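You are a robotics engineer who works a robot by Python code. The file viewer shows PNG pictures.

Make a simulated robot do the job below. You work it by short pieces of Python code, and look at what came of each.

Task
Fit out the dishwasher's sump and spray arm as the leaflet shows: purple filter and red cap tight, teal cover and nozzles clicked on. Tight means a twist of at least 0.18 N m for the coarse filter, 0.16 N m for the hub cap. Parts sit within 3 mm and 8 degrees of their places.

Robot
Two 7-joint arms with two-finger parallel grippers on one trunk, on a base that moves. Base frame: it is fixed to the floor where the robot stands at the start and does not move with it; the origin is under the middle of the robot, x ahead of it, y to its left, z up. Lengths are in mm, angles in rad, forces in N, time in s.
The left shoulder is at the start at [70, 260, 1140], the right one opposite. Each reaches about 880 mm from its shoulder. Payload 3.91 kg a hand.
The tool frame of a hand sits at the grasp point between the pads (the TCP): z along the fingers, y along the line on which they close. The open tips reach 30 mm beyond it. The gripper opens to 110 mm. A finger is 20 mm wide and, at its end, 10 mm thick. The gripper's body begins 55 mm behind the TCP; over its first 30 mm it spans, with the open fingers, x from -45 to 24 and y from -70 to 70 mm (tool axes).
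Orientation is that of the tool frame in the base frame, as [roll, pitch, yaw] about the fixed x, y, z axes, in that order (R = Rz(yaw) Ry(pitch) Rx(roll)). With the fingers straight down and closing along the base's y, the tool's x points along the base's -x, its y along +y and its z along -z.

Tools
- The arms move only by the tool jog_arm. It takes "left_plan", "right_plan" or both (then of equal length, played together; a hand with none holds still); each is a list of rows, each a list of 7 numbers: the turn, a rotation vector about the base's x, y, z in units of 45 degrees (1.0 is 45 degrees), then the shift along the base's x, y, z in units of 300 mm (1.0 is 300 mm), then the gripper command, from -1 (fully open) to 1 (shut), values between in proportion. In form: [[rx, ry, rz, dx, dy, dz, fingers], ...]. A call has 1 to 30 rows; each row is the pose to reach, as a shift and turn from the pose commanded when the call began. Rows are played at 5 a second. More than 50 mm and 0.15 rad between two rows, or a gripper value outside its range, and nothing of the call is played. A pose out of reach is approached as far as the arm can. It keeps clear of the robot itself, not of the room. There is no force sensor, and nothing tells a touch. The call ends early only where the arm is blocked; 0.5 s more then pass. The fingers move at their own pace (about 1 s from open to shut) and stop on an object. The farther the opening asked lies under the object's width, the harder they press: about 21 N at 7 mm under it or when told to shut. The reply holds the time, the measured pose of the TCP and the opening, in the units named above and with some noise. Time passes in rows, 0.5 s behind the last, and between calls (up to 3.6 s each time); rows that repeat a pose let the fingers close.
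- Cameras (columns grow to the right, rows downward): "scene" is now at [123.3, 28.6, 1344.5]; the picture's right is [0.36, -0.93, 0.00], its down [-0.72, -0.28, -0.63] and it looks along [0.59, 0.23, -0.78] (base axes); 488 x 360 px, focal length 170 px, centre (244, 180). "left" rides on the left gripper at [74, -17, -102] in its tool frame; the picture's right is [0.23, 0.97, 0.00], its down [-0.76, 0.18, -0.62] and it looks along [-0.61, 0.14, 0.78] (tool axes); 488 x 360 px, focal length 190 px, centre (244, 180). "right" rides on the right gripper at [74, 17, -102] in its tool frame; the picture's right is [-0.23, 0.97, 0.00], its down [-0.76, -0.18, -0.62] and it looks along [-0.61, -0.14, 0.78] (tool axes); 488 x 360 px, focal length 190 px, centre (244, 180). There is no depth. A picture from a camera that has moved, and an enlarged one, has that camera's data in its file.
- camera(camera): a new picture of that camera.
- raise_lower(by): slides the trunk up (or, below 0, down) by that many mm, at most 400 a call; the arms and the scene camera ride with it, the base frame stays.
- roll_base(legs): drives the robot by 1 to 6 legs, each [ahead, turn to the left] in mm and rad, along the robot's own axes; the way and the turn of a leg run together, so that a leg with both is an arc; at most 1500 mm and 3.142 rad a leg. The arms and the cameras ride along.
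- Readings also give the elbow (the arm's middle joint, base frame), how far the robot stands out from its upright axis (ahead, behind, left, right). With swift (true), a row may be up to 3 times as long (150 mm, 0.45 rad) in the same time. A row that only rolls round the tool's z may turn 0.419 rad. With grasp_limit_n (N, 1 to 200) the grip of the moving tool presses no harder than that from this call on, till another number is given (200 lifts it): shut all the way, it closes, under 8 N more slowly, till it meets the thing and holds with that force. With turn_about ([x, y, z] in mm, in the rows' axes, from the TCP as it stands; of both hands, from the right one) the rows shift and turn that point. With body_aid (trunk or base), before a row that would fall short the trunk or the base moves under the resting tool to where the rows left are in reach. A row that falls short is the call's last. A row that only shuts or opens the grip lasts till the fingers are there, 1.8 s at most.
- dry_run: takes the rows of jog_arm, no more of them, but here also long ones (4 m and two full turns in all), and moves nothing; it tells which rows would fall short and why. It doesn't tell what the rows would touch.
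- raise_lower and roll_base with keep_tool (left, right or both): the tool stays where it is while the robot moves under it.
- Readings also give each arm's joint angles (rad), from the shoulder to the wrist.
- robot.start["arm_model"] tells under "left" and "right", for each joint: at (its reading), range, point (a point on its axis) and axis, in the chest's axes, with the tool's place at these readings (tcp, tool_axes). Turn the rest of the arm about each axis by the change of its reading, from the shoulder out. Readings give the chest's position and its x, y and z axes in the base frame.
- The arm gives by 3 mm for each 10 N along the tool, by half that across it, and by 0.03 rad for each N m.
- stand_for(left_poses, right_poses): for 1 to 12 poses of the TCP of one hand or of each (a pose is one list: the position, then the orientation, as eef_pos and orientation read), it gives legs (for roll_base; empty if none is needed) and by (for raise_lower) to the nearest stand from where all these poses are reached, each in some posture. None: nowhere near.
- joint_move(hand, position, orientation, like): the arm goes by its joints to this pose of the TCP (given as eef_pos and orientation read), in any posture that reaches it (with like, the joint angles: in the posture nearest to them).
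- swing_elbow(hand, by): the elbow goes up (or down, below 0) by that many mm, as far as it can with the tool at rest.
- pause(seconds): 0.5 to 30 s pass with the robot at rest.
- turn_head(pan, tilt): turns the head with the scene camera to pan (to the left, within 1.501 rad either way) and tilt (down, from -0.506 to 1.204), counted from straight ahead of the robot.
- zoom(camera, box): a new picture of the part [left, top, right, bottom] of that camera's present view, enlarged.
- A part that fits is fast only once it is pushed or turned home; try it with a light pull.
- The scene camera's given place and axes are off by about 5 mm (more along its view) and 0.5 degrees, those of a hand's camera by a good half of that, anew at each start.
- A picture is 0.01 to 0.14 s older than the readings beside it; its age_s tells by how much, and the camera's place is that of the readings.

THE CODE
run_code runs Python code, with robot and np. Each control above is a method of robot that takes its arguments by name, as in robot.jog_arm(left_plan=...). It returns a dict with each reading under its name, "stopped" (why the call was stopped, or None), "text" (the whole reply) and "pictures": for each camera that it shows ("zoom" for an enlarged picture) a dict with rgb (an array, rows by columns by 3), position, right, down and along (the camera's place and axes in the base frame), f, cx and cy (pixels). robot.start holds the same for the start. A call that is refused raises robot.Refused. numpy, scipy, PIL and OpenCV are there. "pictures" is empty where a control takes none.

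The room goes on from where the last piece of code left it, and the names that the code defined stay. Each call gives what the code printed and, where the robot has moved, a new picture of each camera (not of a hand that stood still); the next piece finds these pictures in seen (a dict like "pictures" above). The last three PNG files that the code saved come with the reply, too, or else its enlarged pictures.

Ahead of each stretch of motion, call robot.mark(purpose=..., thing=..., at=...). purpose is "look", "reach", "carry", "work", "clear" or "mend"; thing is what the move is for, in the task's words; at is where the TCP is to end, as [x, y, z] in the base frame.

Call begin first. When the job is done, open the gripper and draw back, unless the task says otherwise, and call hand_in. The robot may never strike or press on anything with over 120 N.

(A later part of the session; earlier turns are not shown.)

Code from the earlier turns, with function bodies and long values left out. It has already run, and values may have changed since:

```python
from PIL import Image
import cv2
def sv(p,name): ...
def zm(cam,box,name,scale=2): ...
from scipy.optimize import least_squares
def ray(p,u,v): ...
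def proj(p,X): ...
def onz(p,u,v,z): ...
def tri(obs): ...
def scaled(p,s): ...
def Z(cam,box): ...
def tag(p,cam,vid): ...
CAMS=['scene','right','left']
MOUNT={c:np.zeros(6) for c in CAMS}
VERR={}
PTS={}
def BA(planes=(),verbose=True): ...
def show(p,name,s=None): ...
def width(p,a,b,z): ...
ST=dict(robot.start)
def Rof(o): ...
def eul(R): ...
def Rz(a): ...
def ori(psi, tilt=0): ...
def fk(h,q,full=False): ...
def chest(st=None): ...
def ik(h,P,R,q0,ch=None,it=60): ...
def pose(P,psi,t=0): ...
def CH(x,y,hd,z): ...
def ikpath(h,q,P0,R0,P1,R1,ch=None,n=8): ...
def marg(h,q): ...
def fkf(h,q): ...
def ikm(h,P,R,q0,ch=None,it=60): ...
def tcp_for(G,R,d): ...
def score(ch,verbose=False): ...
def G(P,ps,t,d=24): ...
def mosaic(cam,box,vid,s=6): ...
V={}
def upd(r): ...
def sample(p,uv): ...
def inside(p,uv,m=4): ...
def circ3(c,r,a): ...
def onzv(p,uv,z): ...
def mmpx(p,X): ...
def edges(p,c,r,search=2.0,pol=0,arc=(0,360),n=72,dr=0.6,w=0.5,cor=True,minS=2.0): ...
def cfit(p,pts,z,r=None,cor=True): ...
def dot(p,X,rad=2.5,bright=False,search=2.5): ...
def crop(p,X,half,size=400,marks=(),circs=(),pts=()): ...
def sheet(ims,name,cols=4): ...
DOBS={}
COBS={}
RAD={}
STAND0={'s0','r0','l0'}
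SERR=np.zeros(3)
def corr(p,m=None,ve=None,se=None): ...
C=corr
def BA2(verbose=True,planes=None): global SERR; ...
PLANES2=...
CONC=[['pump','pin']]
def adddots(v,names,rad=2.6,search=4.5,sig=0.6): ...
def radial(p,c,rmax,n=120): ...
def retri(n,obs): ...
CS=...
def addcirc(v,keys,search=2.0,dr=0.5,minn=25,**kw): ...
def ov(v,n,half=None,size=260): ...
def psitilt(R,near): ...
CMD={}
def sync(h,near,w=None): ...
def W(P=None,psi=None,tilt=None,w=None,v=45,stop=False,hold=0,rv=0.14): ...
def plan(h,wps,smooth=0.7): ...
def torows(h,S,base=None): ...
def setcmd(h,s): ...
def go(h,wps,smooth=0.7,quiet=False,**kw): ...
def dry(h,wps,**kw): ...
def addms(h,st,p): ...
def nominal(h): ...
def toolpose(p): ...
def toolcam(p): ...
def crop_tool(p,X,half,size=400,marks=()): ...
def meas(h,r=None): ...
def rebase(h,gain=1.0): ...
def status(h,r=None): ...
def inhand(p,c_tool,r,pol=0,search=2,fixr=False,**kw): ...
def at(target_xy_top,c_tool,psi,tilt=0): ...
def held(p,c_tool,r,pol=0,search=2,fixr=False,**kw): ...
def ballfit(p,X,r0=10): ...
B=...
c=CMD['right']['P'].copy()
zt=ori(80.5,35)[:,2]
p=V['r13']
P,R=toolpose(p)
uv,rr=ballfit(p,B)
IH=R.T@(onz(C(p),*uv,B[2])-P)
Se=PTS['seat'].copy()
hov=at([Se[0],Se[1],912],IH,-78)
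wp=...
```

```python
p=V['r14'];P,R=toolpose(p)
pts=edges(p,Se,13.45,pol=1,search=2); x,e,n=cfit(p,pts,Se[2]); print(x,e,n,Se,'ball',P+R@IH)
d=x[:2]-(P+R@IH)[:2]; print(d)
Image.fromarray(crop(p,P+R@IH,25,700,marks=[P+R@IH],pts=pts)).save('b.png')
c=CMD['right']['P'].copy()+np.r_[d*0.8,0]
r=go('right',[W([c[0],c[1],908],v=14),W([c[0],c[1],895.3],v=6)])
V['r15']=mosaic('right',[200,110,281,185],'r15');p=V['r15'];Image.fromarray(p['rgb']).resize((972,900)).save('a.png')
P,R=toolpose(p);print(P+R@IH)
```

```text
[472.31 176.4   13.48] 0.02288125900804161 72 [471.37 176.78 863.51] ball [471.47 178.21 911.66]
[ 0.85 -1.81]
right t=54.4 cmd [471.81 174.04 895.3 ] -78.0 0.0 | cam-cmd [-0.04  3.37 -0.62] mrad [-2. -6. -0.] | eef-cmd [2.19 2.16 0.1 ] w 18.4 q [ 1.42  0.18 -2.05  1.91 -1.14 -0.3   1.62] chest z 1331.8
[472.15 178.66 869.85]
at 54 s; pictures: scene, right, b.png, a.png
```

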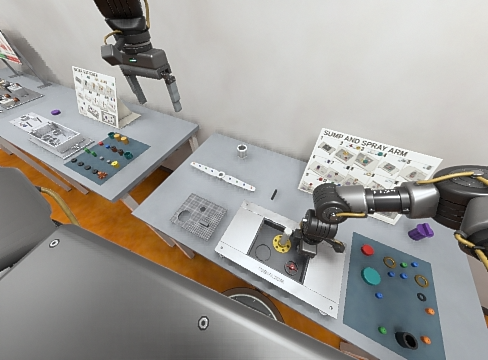

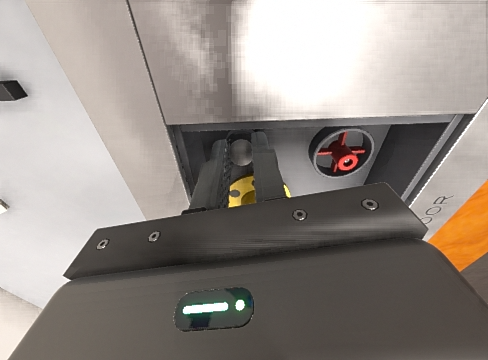

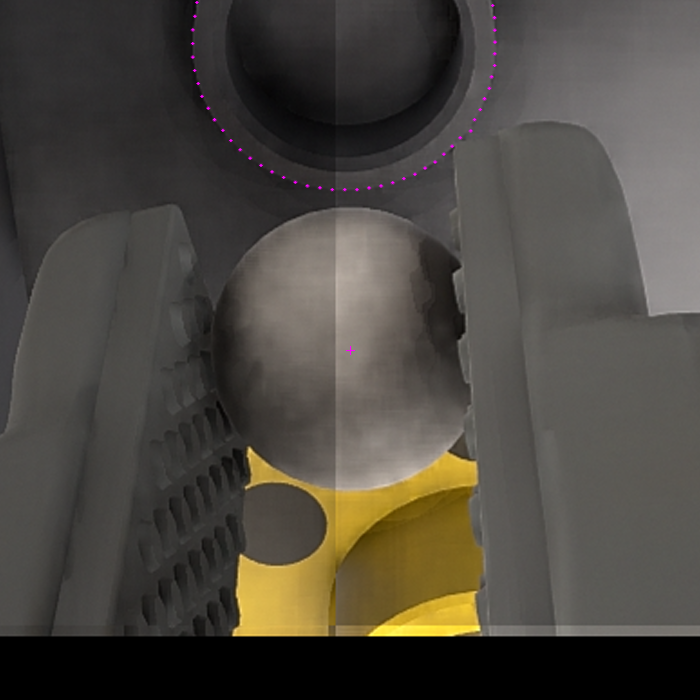

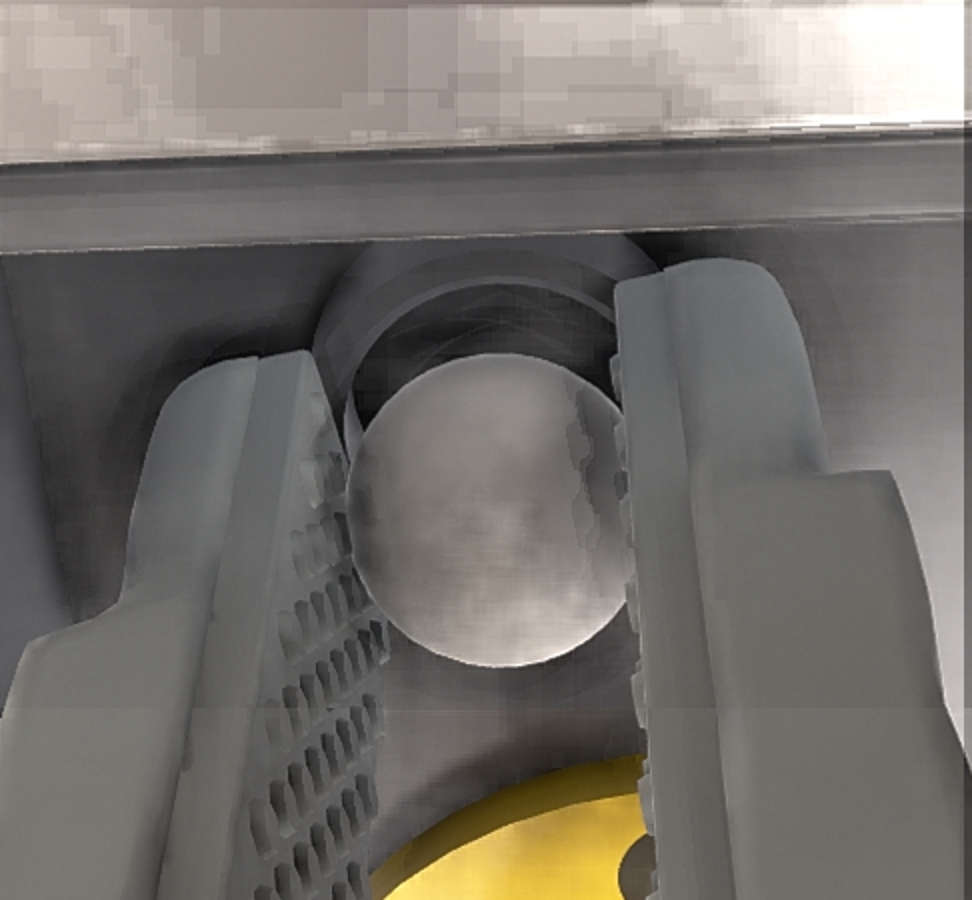

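```python
c=CMD['right']['P'].copy()+[-0.2,-1.6,0]
r=go('right',[W(c,v=3,hold=1),W(w=27)],quiet=True)
T=np.array([500.6,-72.8,860.5]); hov=np.array([T[0],T[1],874+35])
wp=[W(c+[0,0,25],v=20),W(c+[0,-4,70],v=35,w=34),W([490,0,965],psi=-88,w=66),W(hov+[0,0,25],psi=-90,w=72,v=35),W(hov,v=20,hold=1)]
if dry('right',wp):
    robot.mark(purpose='reach',thing='teal cover',at=[500.6,-72.8,874])
    r=go('right',wp)
    V['r16']=mosaic('right',[160,50,320,179],'r16');p=V['r16'];Image.fromarray(p['rgb']).save('a.png')
    zm('scene',[270,230,320,270],'b.png')
```

```text
13 rows: every row is in reach
right t=58.1 cmd [500.6 -72.8 909. ] -90.0 0.0 | cam-cmd [-0.53  1.11  0.64] mrad [-1. -3.  0.] | eef-cmd [-0.4  0.2  2. ] w 71.7 q [ 1.49  0.89 -2.11  2.06 -1.04 -0.32  1.22] chest z 1331.4
at 58 s; pictures: scene, right, a.png, b.png
```

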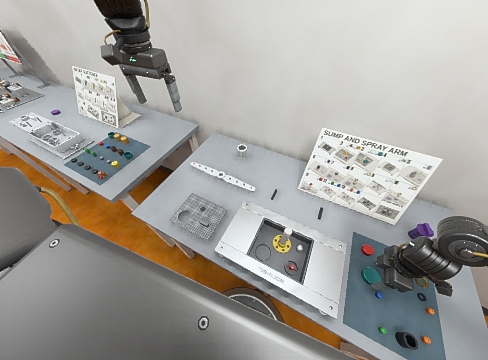

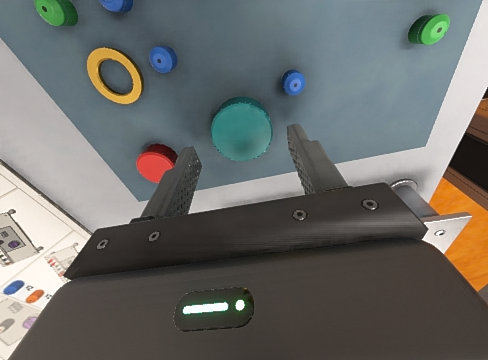

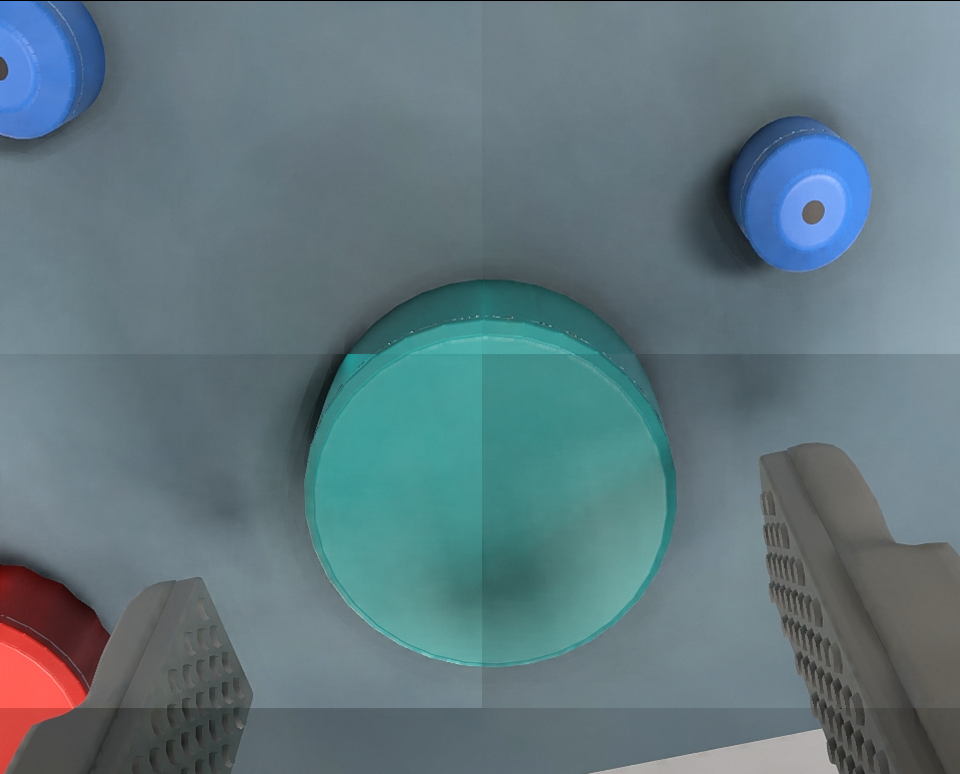

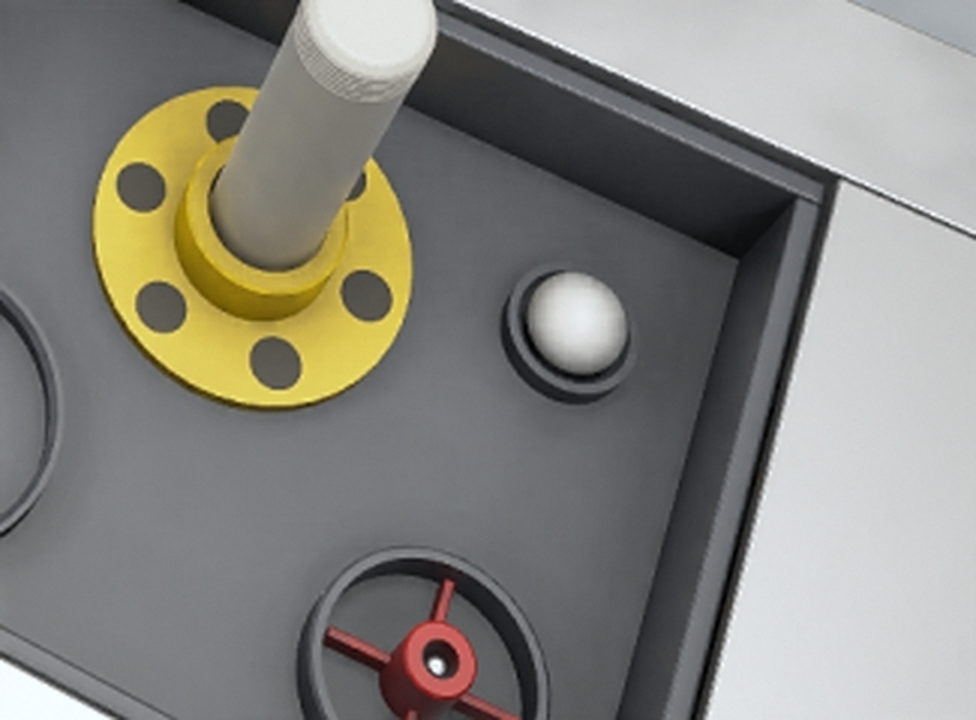

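```python
def cylfit(p,c,r,ztop,zbot,psi,search=2,arcT=100,arcB=50,cor=True):
    """upright cylinder seen from the side psi: far rim at ztop and near foot at zbot -> centre, radius"""
    A=edges(p,[c[0],c[1],ztop],r,search=search,arc=(psi+180-arcT,psi+180+arcT),n=50,dr=.3); Bq=edges(p,[c[0],c[1],zbot],r,search=search,arc=(psi-arcB,psi+arcB),n=30,dr=.3)
    q=corr(p); XA=onzv(q,A,ztop)[:,:2];XB=onzv(q,Bq,zbot)[:,:2]; X=np.vstack([XA,XB])
    s=least_squares(lambda x:np.linalg.norm(X-x[:2],axis=1)-x[2],[c[0],c[1],r],loss='cauchy',f_scale=.12)
    return s.x,float(np.median(np.abs(s.fun))),np.vstack([A,Bq]),cfit(p,A,ztop)[0]
for zt in (858,859,860):
    x,e,pts,xa=cylfit(p,T,27.3,zt,841,-90);print(zt,x,round(e,3),xa)
print('b1',onz(C(p),*dot(p,PTS['b1'],rad=2),PTS['b1'][2])-PTS['b1'])
Image.fromarray(crop(p,T,40,800,pts=pts)).save('a.png')
```

```text
858 [500.2  -72.47  27.29] 0.076 [500.26 -72.24  27.13]
859 [500.13 -72.79  27.  ] 0.043 [500.16 -72.72  26.96]
860 [500.03 -73.11  26.74] 0.029 [500.03 -73.17  26.78]
b1 [-1.05 -0.07  0.  ]
at 58 s; pictures: a.png
```

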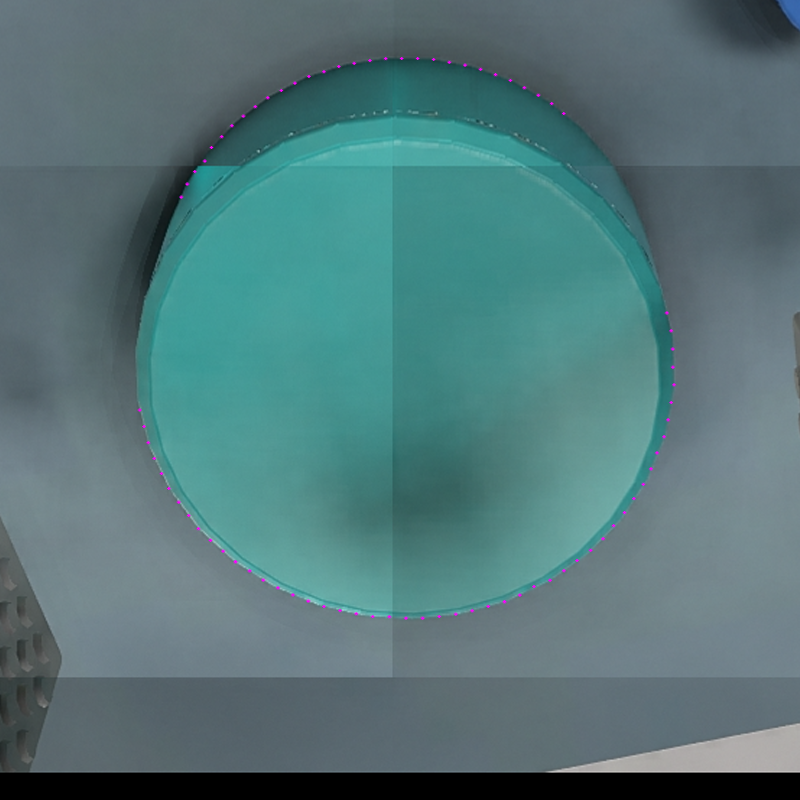

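```python
r=go('right',[W([500.6,-73.7,886],v=16),W([500.6,-73.7,874.3],w=66,v=8,stop=True),W(w=0)])
V['r17']=mosaic('right',[180,90,310,200],'r17');p=V['r17'];P,R=toolpose(p)
x,e,pts,xa=cylfit(p,[500.1,-72.9],26.9,859.5,841,-90,arcT=55,arcB=45);print(x,e)
IH=R.T@(np.r_[x[:2],841]-P); print('foot in hand',IH)
Image.fromarray(crop(p,T,45,800,pts=pts)).save('b.png')
Pp=PTS['pump'].copy(); hov=at([Pp[0],Pp[1],912],IH,-46)
wp=[W([500.6,-73,915],v=25),W([480,-20,975],psi=-78),W([410,130,980],psi=-48),W([hov[0],hov[1]-3,968],psi=-46,v=35),W(hov,v=20,hold=1)]
if 48<ST['right_gripper_width']<56 and dry('right',wp):
    robot.mark(purpose='carry',thing='teal cover',at=[float(Pp[0]),float(Pp[1]),896])
    r=go('right',wp)
    V['r18']=mosaic('right',[120,45,340,200],'r18');Image.fromarray(V['r18']['rgb']).save('a.png')
```

```text
right t=60.4 cmd [500.6 -73.7 874.3] -90.0 0.0 | cam-cmd [ 0.8   3.05 -1.65] mrad [-2. -1.  2.] | eef-cmd [ 0.3  2.  -1.5] w 53.2 q [ 1.4   0.86 -2.11  1.97 -0.98 -0.35  1.15] chest z 1331.4
[501.66 -73.26  26.69] 0.04687426655709359
foot in hand [ 2.54 -0.22 31.66]
13 rows: every row is in reach
right t=63.5 cmd [389.45 184.85 943.66] -46.0 0.0 | cam-cmd [0.5  0.3  0.19] mrad [-3. -3. -0.] | eef-cmd [0.85 0.45 0.64] w 53.2 q [ 1.53  0.03 -2.07  2.22 -1.18 -0.33  1.5 ] chest z 1332.2
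at 64 s; pictures: scene, right, b.png, a.png
```

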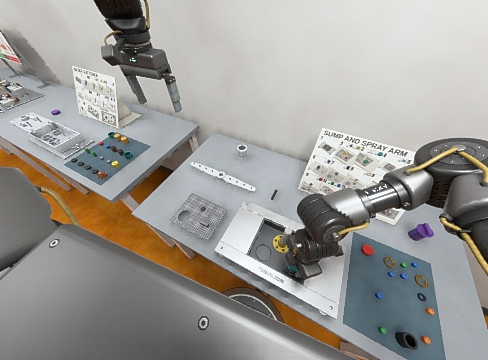

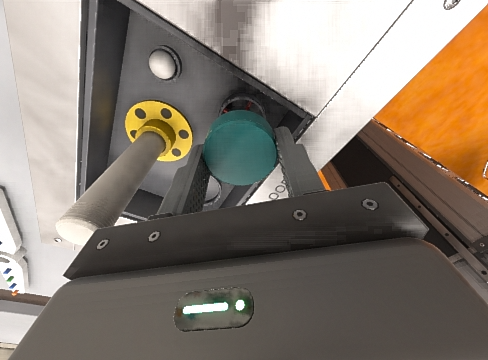

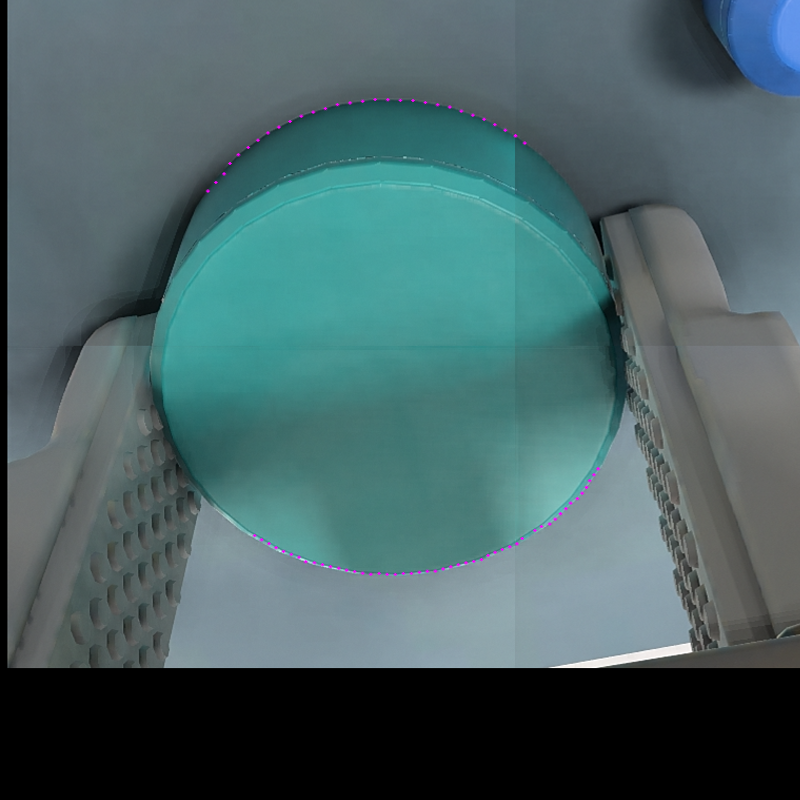

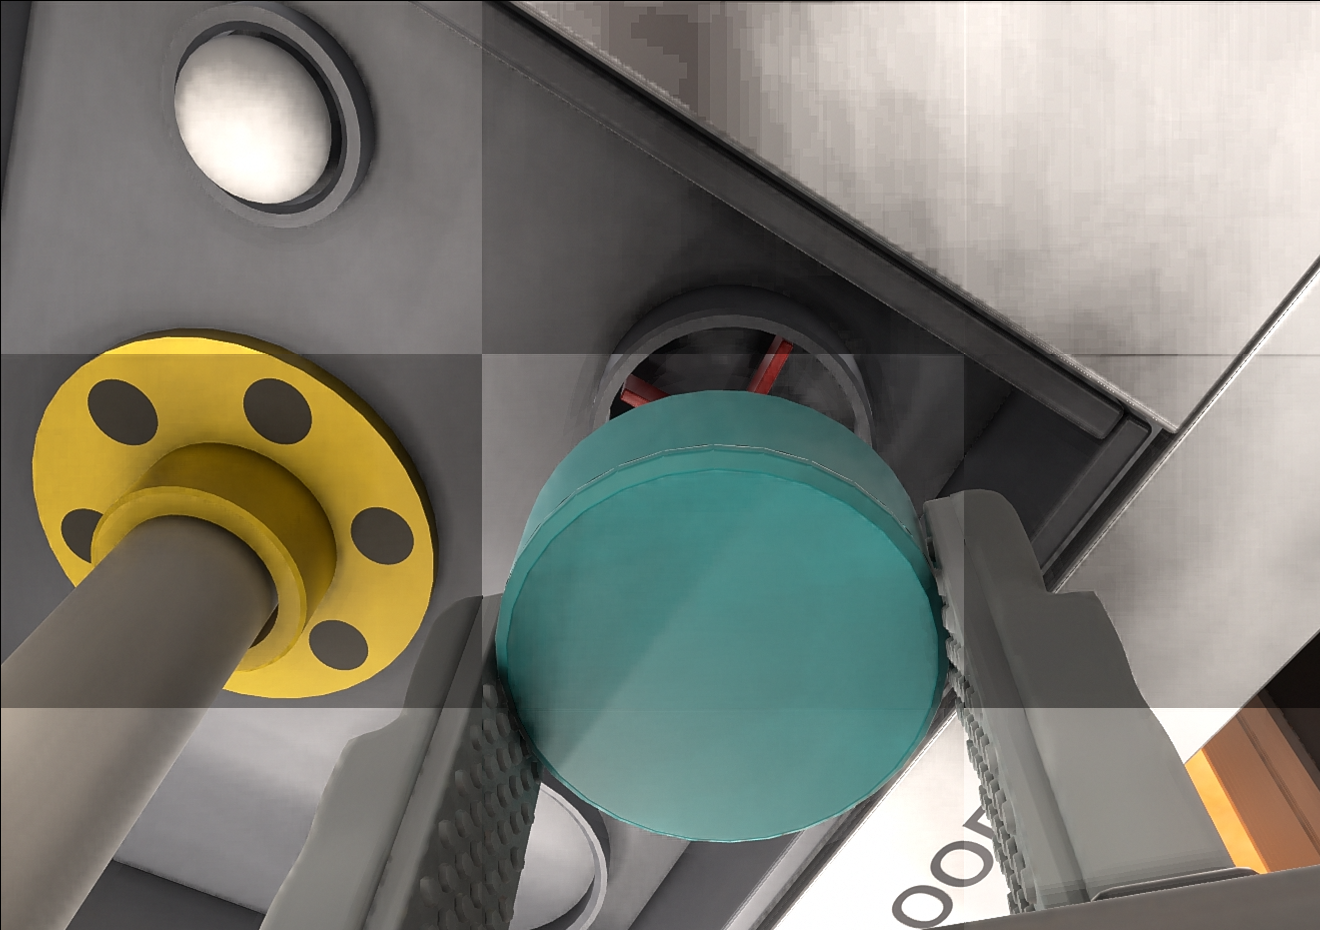

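```python
p=V['r18'];P,R=toolpose(p); f=P+R@IH
x,e,pts,xa=cylfit(p,f,26.8,f[2]+18.5,f[2],-46,arcT=55,arcB=45);print('cover',x,e,f)
pts2=edges(p,Pp,RAD['pump',0],pol=-1,arc=(-46-70,-46+70));xr=cfit(p,pts2,Pp[2],RAD['pump',0]);print('ring',xr,Pp)
pts3=edges(p,PTS['seat'],13.45,pol=1);print('seat',cfit(p,pts3,PTS['seat'][2]),PTS['seat'])
for nm,uv,z in (('plate corner',(1178,431),902),('ledge right',(1103,439),898),('ledge right2',(700,185),898),('ledge near',(1045,560),898),('floor right',(960,470),855.3)): print(nm,onz(C(p),*uv,z))
Image.fromarray(crop(p,f,50,900,pts=np.vstack([pts,pts2]))).save('a.png')
```

```text
cover [391.96 183.56  26.82] 0.04145861842131815 [391.97 183.39 912.2 ]
ring (array([426.86, 161.29,  20.88]), 4.9787069546560225, 65) [391.37 183.18 869.41]
seat (array([471.54, 176.06,  13.4 ]), 0.014821922104097496, 45) [471.37 176.78 863.51]
plate corner [351.2  137.77 902.  ]
ledge right [356.89 144.17 898.  ]
ledge right2 [417.69 145.68 898.  ]
ledge near [351.97 161.67 898.  ]
floor right [354.37 167.85 855.3 ]
at 64 s; pictures: a.png
```

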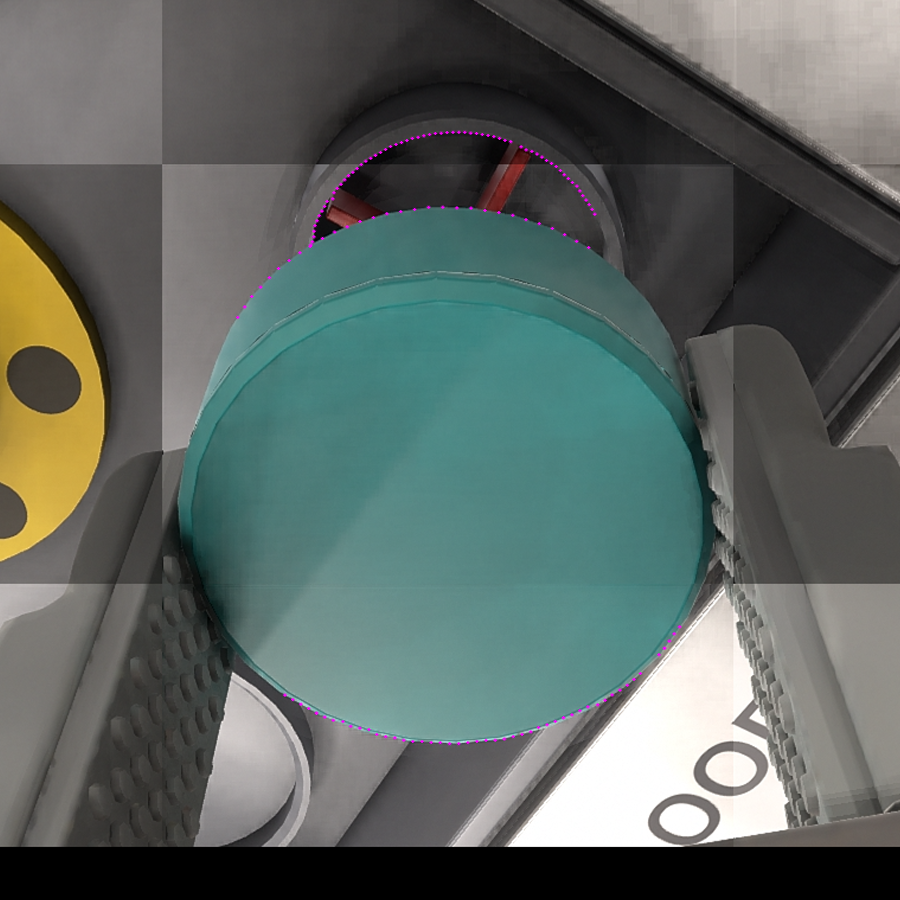

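```python
def cfit(p,pts,z,r=None,cor=True,c0=None):
    X=onzv(corr(p) if cor else p,pts,z)[:,:2]
    if c0 is None:
        A=np.c_[2*X,np.ones(len(X))]; s=np.linalg.lstsq(A,(X**2).sum(1),rcond=None)[0]; c0=s[:2]
    r0=np.linalg.norm(X-c0[:2],axis=1).mean()
    s=least_squares(lambda x:np.linalg.norm(X-x[:2],axis=1)-(r or x[2]),np.r_[c0[:2],r or r0],loss='cauchy',f_scale=0.12)
    return s.x, round(float(np.median(np.abs(s.fun))),3), len(pts)
print('ring',cfit(p,pts2,Pp[2],RAD['pump',0],c0=Pp))
tc=toolcam(p)
def onx(q,u,v,x): d=ray(q,u,v); return q['position']+d*(x-q['position'][0])/d[0]
for nm,uv in dict(padtip=(923,500),tipout=(998,497),stepin=(1044,592),stepout=(1093,593),mid=(1130,665),top=(1225,868)).items(): print(nm,onx(tc,*uv,10),onx(tc,*uv,8))
Image.fromarray(cv2.resize(p['rgb'][380:930,860:1320],None,fx=2,fy=2,interpolation=cv2.INTER_CUBIC)).save('a.png')
for v,uvs in (('r4',[(1120*1.2,570*1.2),(1030*1.2,730*1.2)]),('r10',[(41,303),(270,880),(860,30),(1100,660)]),('r9',[(547,603),(1057,375)])):
    print(v,[onz(C(V[v]),*uv,855.3) for uv in uvs])
```

```text
ring (array([391.84, 182.36,  20.88]), 0.027, 65)
padtip [10.   26.86 31.27] [ 8.   27.15 35.56]
tipout [10.   35.5  27.72] [ 8.   36.06 31.9 ]
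stepin [10.   36.02  3.59] [ 8.   36.6   6.99]
stepout [10.   40.54  1.47] [ 8.   41.26  4.81]
mid [ 10.    40.6  -12.45] [ 8.   41.33 -9.56]
top [ 10.    40.12 -40.49] [  8.    40.83 -38.49]
r4 [array([356.39, 155.92, 855.3 ]), array([353.32, 194.43, 855.3 ])]
r10 [array([351.5 , 335.64, 855.3 ]), array([353.64, 224.76, 855.3 ]), array([500.88, 320.84, 855.3 ]), array([503.39, 212.71, 855.3 ])]
r9 [array([352.62, 334.8 , 855.3 ]), array([502.2 , 337.12, 855.3 ])]
at 64 s; pictures: a.png
```

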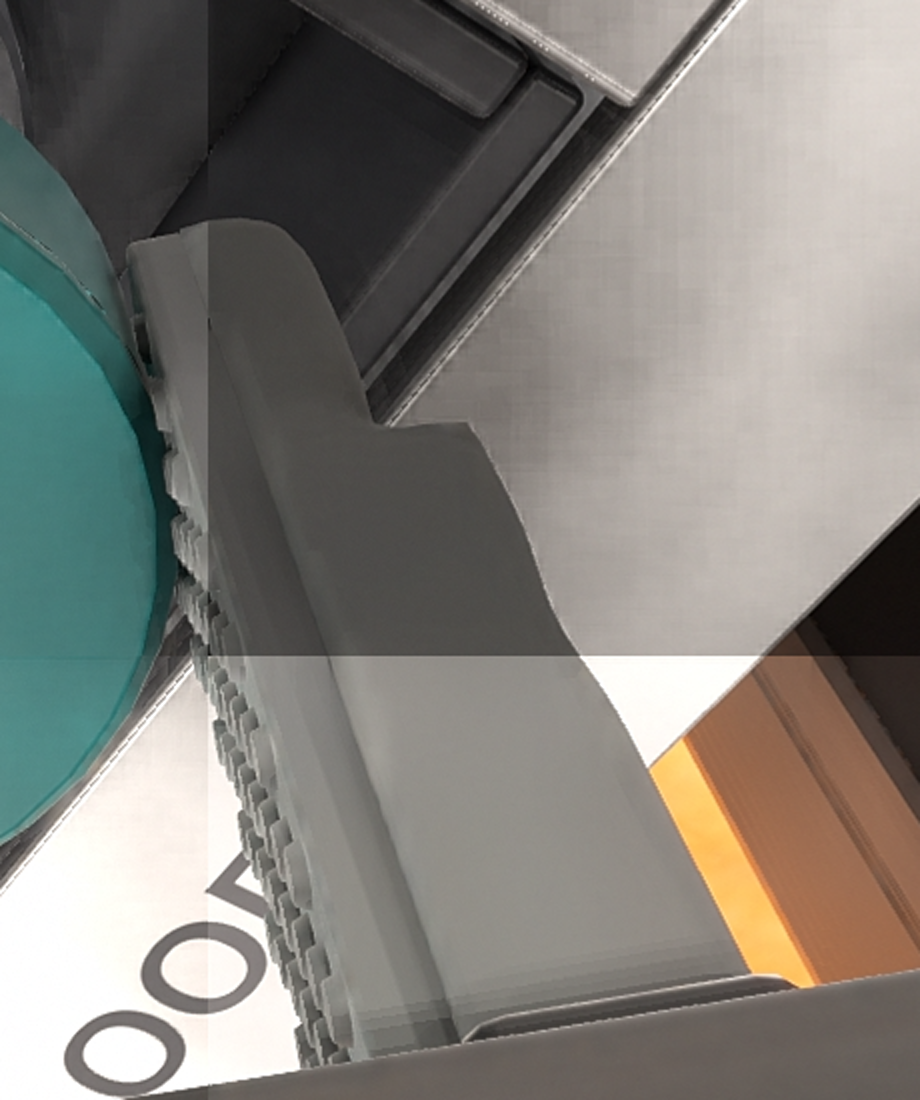

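```python
IH=R.T@(np.r_[391.96,183.56,f[2]]-P); print(IH)
e0=P-CMD['right']['P']
tgt=at([391.84,182.36,873.5],IH,-40)-e0-[0.3,0.8,0]
r=go('right',[W(tgt+[0,0,12],psi=-40,v=14),W(tgt,v=6,hold=1)])
V['r19']=mosaic('right',[120,45,320,200],'r19');p=V['r19'];Image.fromarray(p['rgb']).save('a.png')
def covercheck(p):
    P,R=toolpose(p); f=P+R@IH
    x,e,pts,xa=cylfit(p,f,26.8,f[2]+18.5,f[2],-40,arcT=55,arcB=45);print('cover',x,e,f)
    s=cfit(p,edges(p,PTS['seat'],13.45,pol=1),PTS['seat'][2],13.45);print('seat',s,'-> ring',s[0][:2]+[-79.8,6.35],'need',s[0][:2]+[-79.8,6.35]-x[:2])
covercheck(p)
```

```text
[ 2.41 -0.34 31.65]
right t=65.2 cmd [388.98 182.55 904.97] -40.0 0.0 | cam-cmd [0.41 1.21 1.84] mrad [-3. -1. -3.] | eef-cmd [ 0.72 -0.55 -0.07] w 53.2 q [ 1.44  0.04 -2.12  2.13 -1.16 -0.4   1.31] chest z 1332.2
cover [391.45 182.39  26.84] 0.03367451521114795 [391.48 182.37 875.16]
seat (array([472.15, 177.12,  13.45]), 0.03, 39) -> ring [392.35 183.47] need [0.9  1.07]
at 65 s; pictures: scene, right, a.png
```

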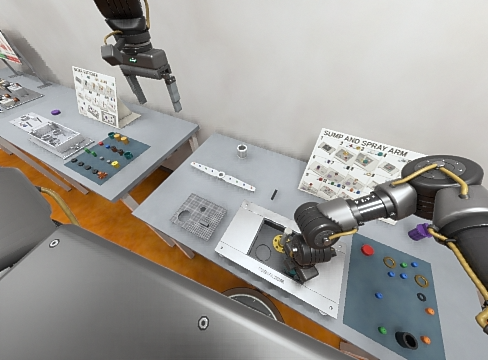

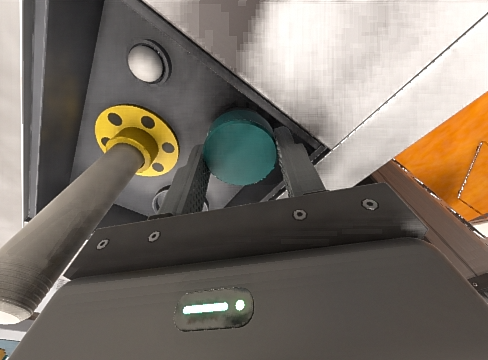

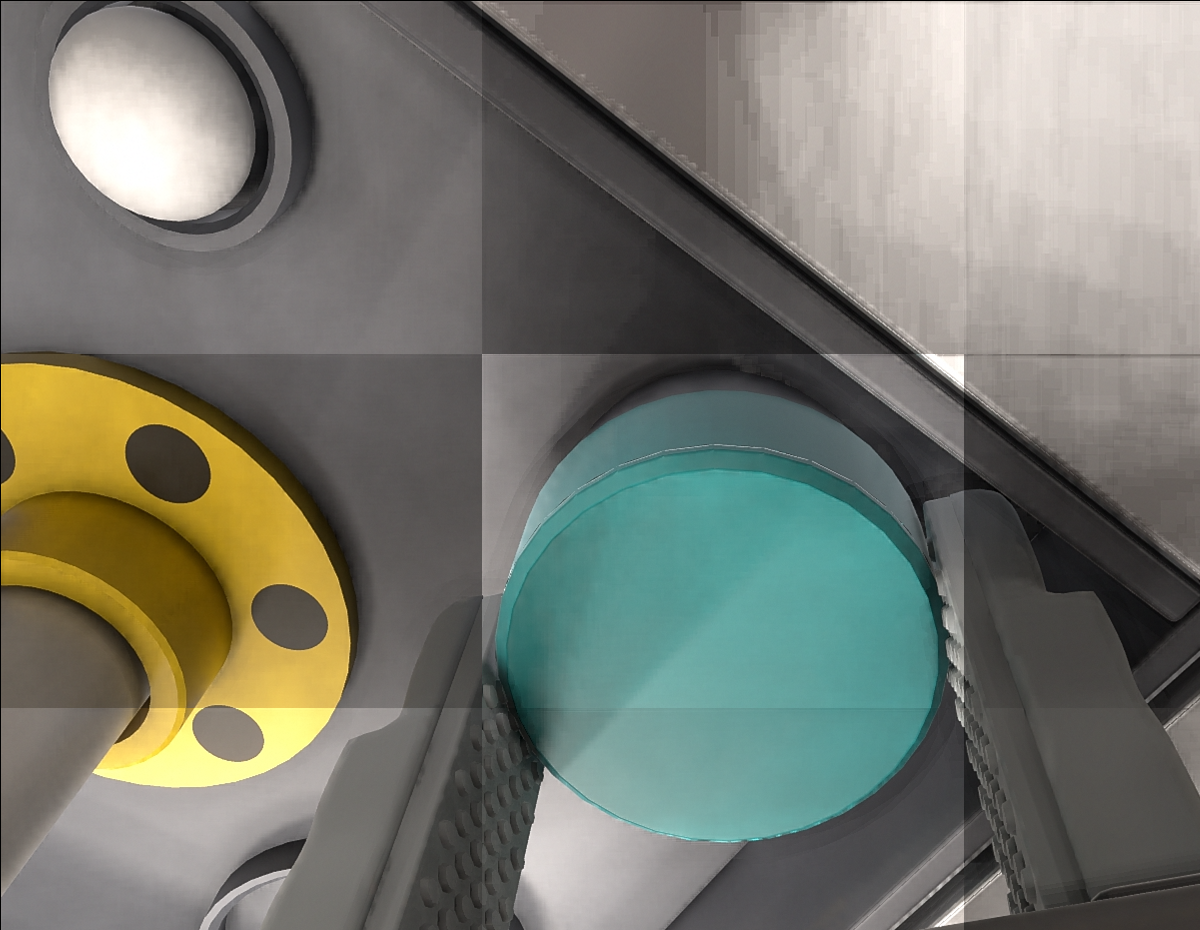

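```python
import inspect
_toolpose0=toolpose
def toolcam(p):
    P,R=_toolpose0(p); q=corr(p,ve=np.zeros(6),se=np.zeros(3))
    return dict(position=R.T@(q['position']-P),right=R.T@q['right'],down=R.T@q['down'],along=R.T@q['along'],f=p['f'],cx=p['cx'],cy=p['cy'])
def toolpose(p):
    tc=toolcam(p);q=corr(p); R=np.stack([q['right'],q['down'],q['along']],1)@np.stack([tc['right'],tc['down'],tc['along']],1).T
    return q['position']-R@tc['position'],R
VPRI=[.65,.65,.65,1.6,1.6,1.6]
def BA2(verbose=True,planes=None):
    global SERR
    planes=PLANES2 if planes is None else planes
    names=sorted(set(DOBS)|{k[0] for k in COBS}); cks=list(COBS)
    blocks=[('d',n,p,np.array([uv]),sg) for n,o in DOBS.items() for (p,uv,sg) in o.values()]+[('c',k,p,pts,1.0) for k,o in COBS.items() for (p,pts) in o.values()]
    vids=sorted({b[2]['vid'] for b in blocks}); vi={v:21+6*i for i,v in enumerate(vids)}
    o=21+6*len(vids); ni={n:o+3*i for i,n in enumerate(names)}; o+=3*len(names); ri={k:o+i for i,k in enumerate(cks)}
    x=np.concatenate([MOUNT[c] for c in CAMS]+[SERR]+[VERR.get(v,np.zeros(6)) for v in vids]+[PTS[n] for n in names]+[[RAD[k] for k in cks]])
    N=len(x); pri=np.r_[[3,3,6,6,6,6],[2,2,3,3.5,3.5,3.5]*2,[2,2,3],np.tile(VPRI,len(vids))]
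    def res(b,y):
        p=b[2]; q=corr(p,y[0:6],y[6:12],y[12:15])
        if b[0]=='d': return (proj(q,y[15:18])-b[3][0])/b[4]
        X=onzv(q,b[3],y[17]); return (np.hypot(X[:,0]-y[15],X[:,1]-y[16])-y[18])/np.hypot(mmpx(q,y[15:18]),0.1)*0.45
    for it in range(5):
        H=np.zeros((N,N));g=np.zeros(N);info={}
        H[np.arange(len(pri)),np.arange(len(pri))]+=1/pri**2;g[:len(pri)]+=x[:len(pri)]/pri**2
        for n in names: H[ni[n]+2,ni[n]+2]+=1e-3
        for b in blocks:
            n=b[1] if b[0]=='d' else b[1][0]; ci=6*CAMS.index(b[2]['cam'])
            idx=np.r_[ci:ci+6,vi[b[2]['vid']]:vi[b[2]['vid']]+6,18:21,ni[n]:ni[n]+3]
            if b[0]=='c': idx=np.r_[idx,ri[b[1]]]
            y=x[idx];r=res(b,y);J=np.zeros((len(r),len(idx)))
            for j in range(len(idx)):
                if 6<=j<12: J[:,j]=J[:,j-6];continue
                if 12<=j<15 and b[2]['vid'] not in STAND0: continue
                y2=y.copy();y2[j]+=1e-3;J[:,j]=(res(b,y2)-r)/1e-3
            w=1/(1+(r/(1.5 if b[0]=='d' else .5)/(4 if it<2 else 1))**2)
            H[np.ix_(idx,idx)]+=J.T@(w[:,None]*J);g[idx]+=J.T@(w*r)
            info.setdefault(b[1],[]).append((b[2]['vid'],round(float(np.median(np.abs(r))),1)))
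        for pl in planes:
            id_=[ni[n]+2 for n in pl if n in ni]
            if len(id_)>1: A=(np.eye(len(id_))-1/len(id_))/0.1**2;H[np.ix_(id_,id_)]+=A;g[id_]+=A@x[id_]
        for grp in CONC:
            for d in (0,1):
                id_=[ni[n]+d for n in grp if n in ni]
                if len(id_)>1: A=(np.eye(len(id_))-1/len(id_))/0.05**2;H[np.ix_(id_,id_)]+=A;g[id_]+=A@x[id_]
        x=x-np.linalg.solve(H+1e-9*np.eye(N),g)
    sd=np.sqrt(np.diag(np.linalg.inv(H+1e-9*np.eye(N))))
    for i,c in enumerate(CAMS): MOUNT[c]=x[6*i:6*i+6].copy()
    SERR=x[18:21].copy()
    for v in vids: VERR[v]=x[vi[v]:vi[v]+6].copy()
    for n in names: PTS[n]=x[ni[n]:ni[n]+3].copy()
    for k in cks: RAD[k]=float(x[ri[k]])
    if verbose:
        for i,c in enumerate(CAMS): print(c,MOUNT[c],sd[6*i:6*i+6])
        for k,v in info.items():
            n=k if isinstance(k,str) else k[0]
            if verbose is True or n in verbose: print(k,PTS[n],sd[ni[n]:ni[n]+3],round(RAD[k],2) if k in RAD else '',' '.join(f'{a}:{b}' for a,b in v))
    return info
# diverter spots as landmarks in the sump
V['s2']=mosaic('scene',[245,210,325,290],'s2')   # may be partly hidden
for i,uv in enumerate([(123,412),(278,411),(382,535),(338,645)]): PTS[f'd{i}']=onz(C(V['r18']),*uv,860.5)
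PLANES2.append(['d0','d1','d2','d3'])
DS=['d0','d1','d2','d3']
adddots('r18',DS,rad=6.3,search=2,sig=1.2); adddots('r19',DS[1:],rad=6.3,search=2,sig=1.2)
for v in ('r5','r14','r18','r19'): addcirc(v,[('seat',1)],search=1.5,dr=.1,minn=20)
for v,a in (('r5',(-139,41)),('r18',(-116,24))): addcirc(v,[('pump',0)],search=1.5,dr=.1,arc=a,n=50,minn=20)
addcirc('r14',[('pump',0)],search=1.5,dr=.1,minn=15)
for v in ('r9','r10'): addcirc(v,[('fring',1)],search=2,dr=.2,arc=(100,260),n=60,minn=20)
CS['ptop',0]=(9.36,1);RAD['ptop',0]=9.36;PTS['ptop']=np.array([458.8,241.5,985.4]);addcirc('r9',[('ptop',0)],search=1,dr=.1)
for v in ('s0','s1'): addcirc(v,[('ptop',0)],search=2.5,dr=.3)
adddots('r12',['o1'],rad=2,search=2,sig=1);adddots('r16',['b1'],rad=2,search=2,sig=1)
for n,uv in (('c1',(1060,258)),('c2',(424,554))): DOBS[n]['r9']=(V['r9'],np.array(uv)+.5,3)
info=BA2(verbose=['pump','seat','fring','ptop','pipe','d1','c1','c2','b1'])
print({k:v[:3] for k,v in VERR.items() if k[0]=='r'})
p=V['r19'];P,R=toolpose(p);f=P+R@IH
x,e,pts,xa=cylfit(p,f,26.8,f[2]+18.5,f[2],-40,arcT=55,arcB=45);print('cover',x,f,'need',PTS['pump'][:2]-x[:2])
```

```text
scene [-0.36 -2.7   5.93 -7.69  1.07  2.71] [0.78 0.95 1.04 1.55 1.48 1.59]
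right [ 1.07  1.33  0.39 -5.2   4.09  0.83] [0.38 0.54 0.95 1.37 1.21 1.31]
left [-0.1  -1.19 -0.81  2.51  0.05 -3.58] [1.08 1.06 1.14 1.94 1.75 1.77]
b1 [ 452.56 -102.13  857.28] [0.34 0.38 1.08]  s0:0.0 r0:0.2 s1:0.1 r1:0.0 r2:0.2 r3:0.2 r7:0.2 r16:0.1
c1 [506.47 344.17 900.72] [0.55 0.58 1.13]  s0:0.2 r0:0.9 l0:0.2 s1:0.6 r9:0.4
c2 [346.31 341.05 900.71] [0.51 0.61 1.13]  s0:0.4 r0:0.2 s1:1.3 r9:0.4
pipe [457.57 242.01 984.32] [0.5  0.48 1.15]  s0:1.0 r0:0.2 l0:0.2 s1:0.7
d1 [458.   215.93 861.93] [0.56 1.44 2.67]  r18:0.1 r19:0.1
('pump', 0) [391.72 183.24 868.52] [0.31 0.36 1.03] 20.88 s0:0.1 s1:0.0 r0:0.1 r1:0.1 r4:0.1 r5:0.1 r18:0.1
('pump', 1) [391.72 183.24 868.52] [0.31 0.36 1.03] 22.61 s0:0.1 s1:0.1 r0:0.0 r1:0.0 r4:0.1
('seat', 1) [471.72 176.75 862.59] [0.33 0.37 1.12] 13.47 s0:0.1 s1:0.1 r0:0.0 r1:0.0 r4:0.1 r5:0.0 r14:0.0 r18:0.1 r19:0.1
('fring', 1) [393.58 293.08 862.87] [0.36 0.42 1.11] 30.4 s0:0.0 s1:0.1 r0:0.1 r1:0.0 r9:0.1 r10:0.2
('ptop', 0) [459.17 241.52 992.62] [ 3.11  2.6  31.59] 8.93 r9:0.1
{'r0': array([-0.05, -0.33,  0.77]), 'r1': array([ 0.38,  0.28, -0.07]), 'r2': array([ 0.15,  0.19, -0.04]), 'r3': array([ 0.42, -0.18, -0.31]), 'r4': array([-0.36, -0.14, -0.27]), 'r7': array([-0.53,  0.51,  0.12]), 'r10': array([ 0.27,  0.  , -0.03]), 'r12': array([ 0.08, -0.28, -0.12]), 'r14': array([ 0.56, -0.01,  0.04]), 'r16': array([-0.46, -0.07,  0.09]), 'r18': array([-0.19,  0.48, -0.17]), 'r19': array([ 0.42, -0.31,  0.17]), 'r5': array([-0.22,  0.27, -0.04]), 'r9': array([-0.36, -0.26, -0.11])}
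cover [391.3  181.9   26.64] [391.17 181.93 874.82] need [0.41 1.34]
at 65 s; pictures: 395_zoom.png, 396_zoom.png
```

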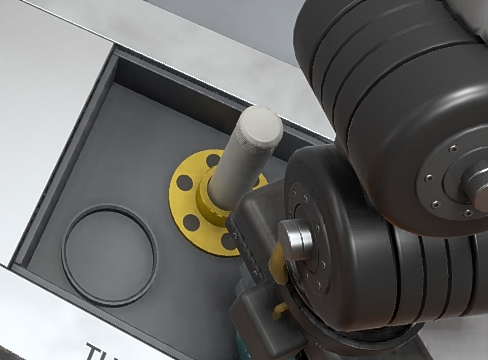

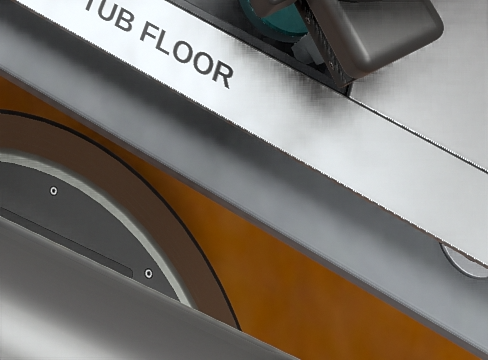

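```python
MAT=PTS['b1'][2]-16.9; FLOOR=PTS['pump'][2]-14.1; print(MAT,FLOOR)
robot.mark(purpose='work',thing='teal cover: press until it clicks on',at=[389.5,183.5,893])
c=CMD['right']['P'].copy()+[0.4,0.9,0]
r=go('right',[W(c+[0,0,-3],v=3),W(c+[0,0,-15],v=3,hold=1)])
V['r20']=mosaic('right',[120,45,320,200],'r20');p=V['r20'];Image.fromarray(p['rgb']).save('a.png')
def locate(v,circ=(),dots=(),quiet=False,search=2):
    p=V[v]; VERR[v]=np.zeros(6); E=[];D=[]
    for k in circ:
        kw={}
        if len(k)==3: kw=dict(arc=k[2]);k=k[:2]
        pts=edges(p,PTS[k[0]],RAD[k],search=search,pol=CS[k][1],dr=.1,**kw)
        if len(pts)>=15: E.append((k,pts[::2]))
    for n,rad in dots:
        uv=dot(p,PTS[n],rad=rad,search=search+.5)
        if uv is not None: D.append((n,uv))
    def f(ve):
        q=corr(p,ve=ve); r=[ve/VPRI]
        for k,pts in E:
            c=PTS[k[0]];X=onzv(q,pts,c[2]); d=(np.hypot(X[:,0]-c[0],X[:,1]-c[1])-RAD[k])/0.45; r.append(np.sign(d)*np.sqrt(2*.25*(np.sqrt(1+d*d/.25)-1)+1e-12))
        for n,uv in D: r.append((proj(q,PTS[n])-uv)*mmpx(q,PTS[n])/0.2)
        return np.concatenate(r)
    s=least_squares(f,np.zeros(6)); VERR[v]=s.x
    if not quiet: print('locate',v,s.x,'n',len(E),len(D),'cost',round(s.cost,1),'tool',toolpose(p)[0])
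    return toolpose(p)
P,R=locate('r20',[('seat',1)],[(n,6.3) for n in DS[1:]])
def coverz(p):
    P,R=toolpose(p); out=[]
    f=P+R@IH; x,e,pts,xa=cylfit(p,f,26.8,f[2]+18.5,f[2],-40,arcT=55,arcB=45,search=3)
    dz=(x[2]-26.82)/26.82*(corr(p)['position'][2]-f[2]-10); f[2]+=dz
    x,e,pts,xa=cylfit(p,[x[0],x[1]],26.8,f[2]+18.5,f[2],-40,arcT=55,arcB=45); c=np.r_[x[:2],f[2]]
    print('cover foot',c,'r',round(x[2],2),'in hand',R.T@(c-P)); return c
coverz(V['r19']);coverz(p)
```

```text
840.3822344363025 854.4217176530999
right t=66.9 cmd [389.38 183.45 889.97] -40.0 0.0 | cam-cmd [0.05 1.2  5.48] mrad [-5. -0. -3.] | eef-cmd [-0.18 -0.15  6.13] w 53.2 q [ 1.42  0.04 -2.13  2.1  -1.15 -0.41  1.27] chest z 1331.5
locate r20 [-0.05  0.16 -0.92 -0.24 -0.34 -0.28] n 1 3 cost 2.0 tool [389.75 184.37 896.29]
cover foot [391.   182.31 873.94] r 26.85 in hand [ 2.03 -0.57 32.57]
cover foot [391.68 183.33 863.75] r 26.85 in hand [ 2.04 -0.54 32.55]
at 67 s; pictures: scene, right, a.png
```

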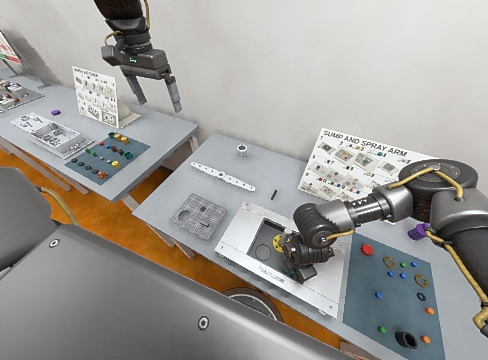

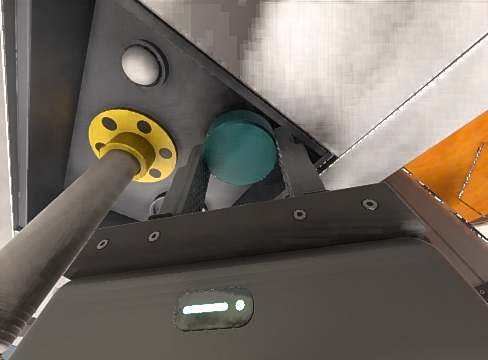

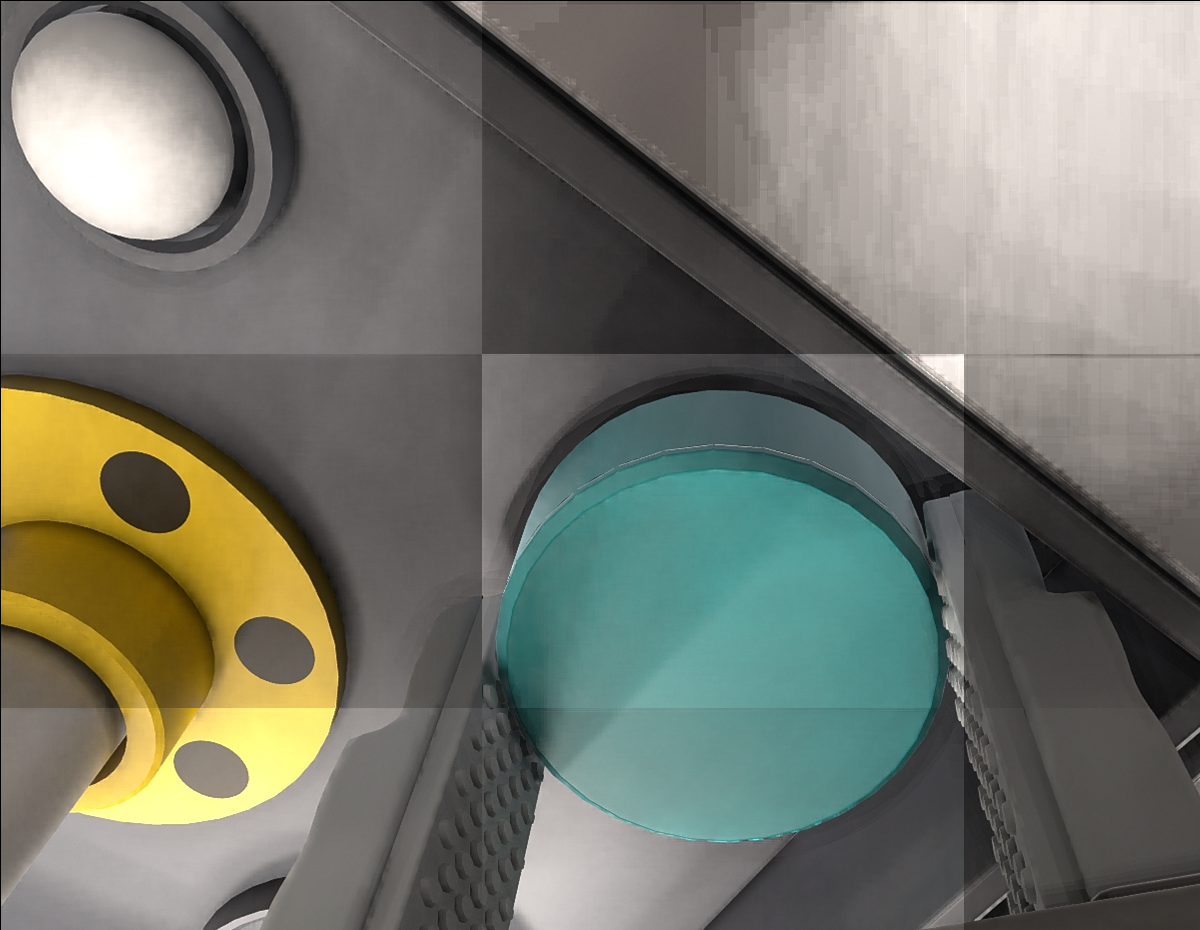

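```python
c=CMD['right']['P'].copy()
r=go('right',[W(c+[0,0,-4.5],v=2.5,hold=1)])
V['r21']=mosaic('right',[120,45,320,200],'r21');p=V['r21'];Image.fromarray(p['rgb']).save('a.png')
P,R=locate('r21',[('seat',1)],[(n,6.3) for n in DS[1:]]); coverz(p)
```

```text
right t=68.2 cmd [389.38 183.45 885.47] -40.0 0.0 | cam-cmd [0.59 0.71 8.94] mrad [-5. -2.  3.] | eef-cmd [-0.18  0.45  7.93] w 53.3 q [ 1.41  0.04 -2.13  2.1  -1.15 -0.41  1.26] chest z 1331.8
locate r21 [ 0.3   0.26 -0.27 -0.41  0.01  0.09] n 1 3 cost 0.7 tool [389.68 184.04 894.81]
cover foot [391.79 182.9  864.18] r 26.78 in hand [ 2.21 -0.54 30.64]
at 68 s; pictures: scene, a.png
```

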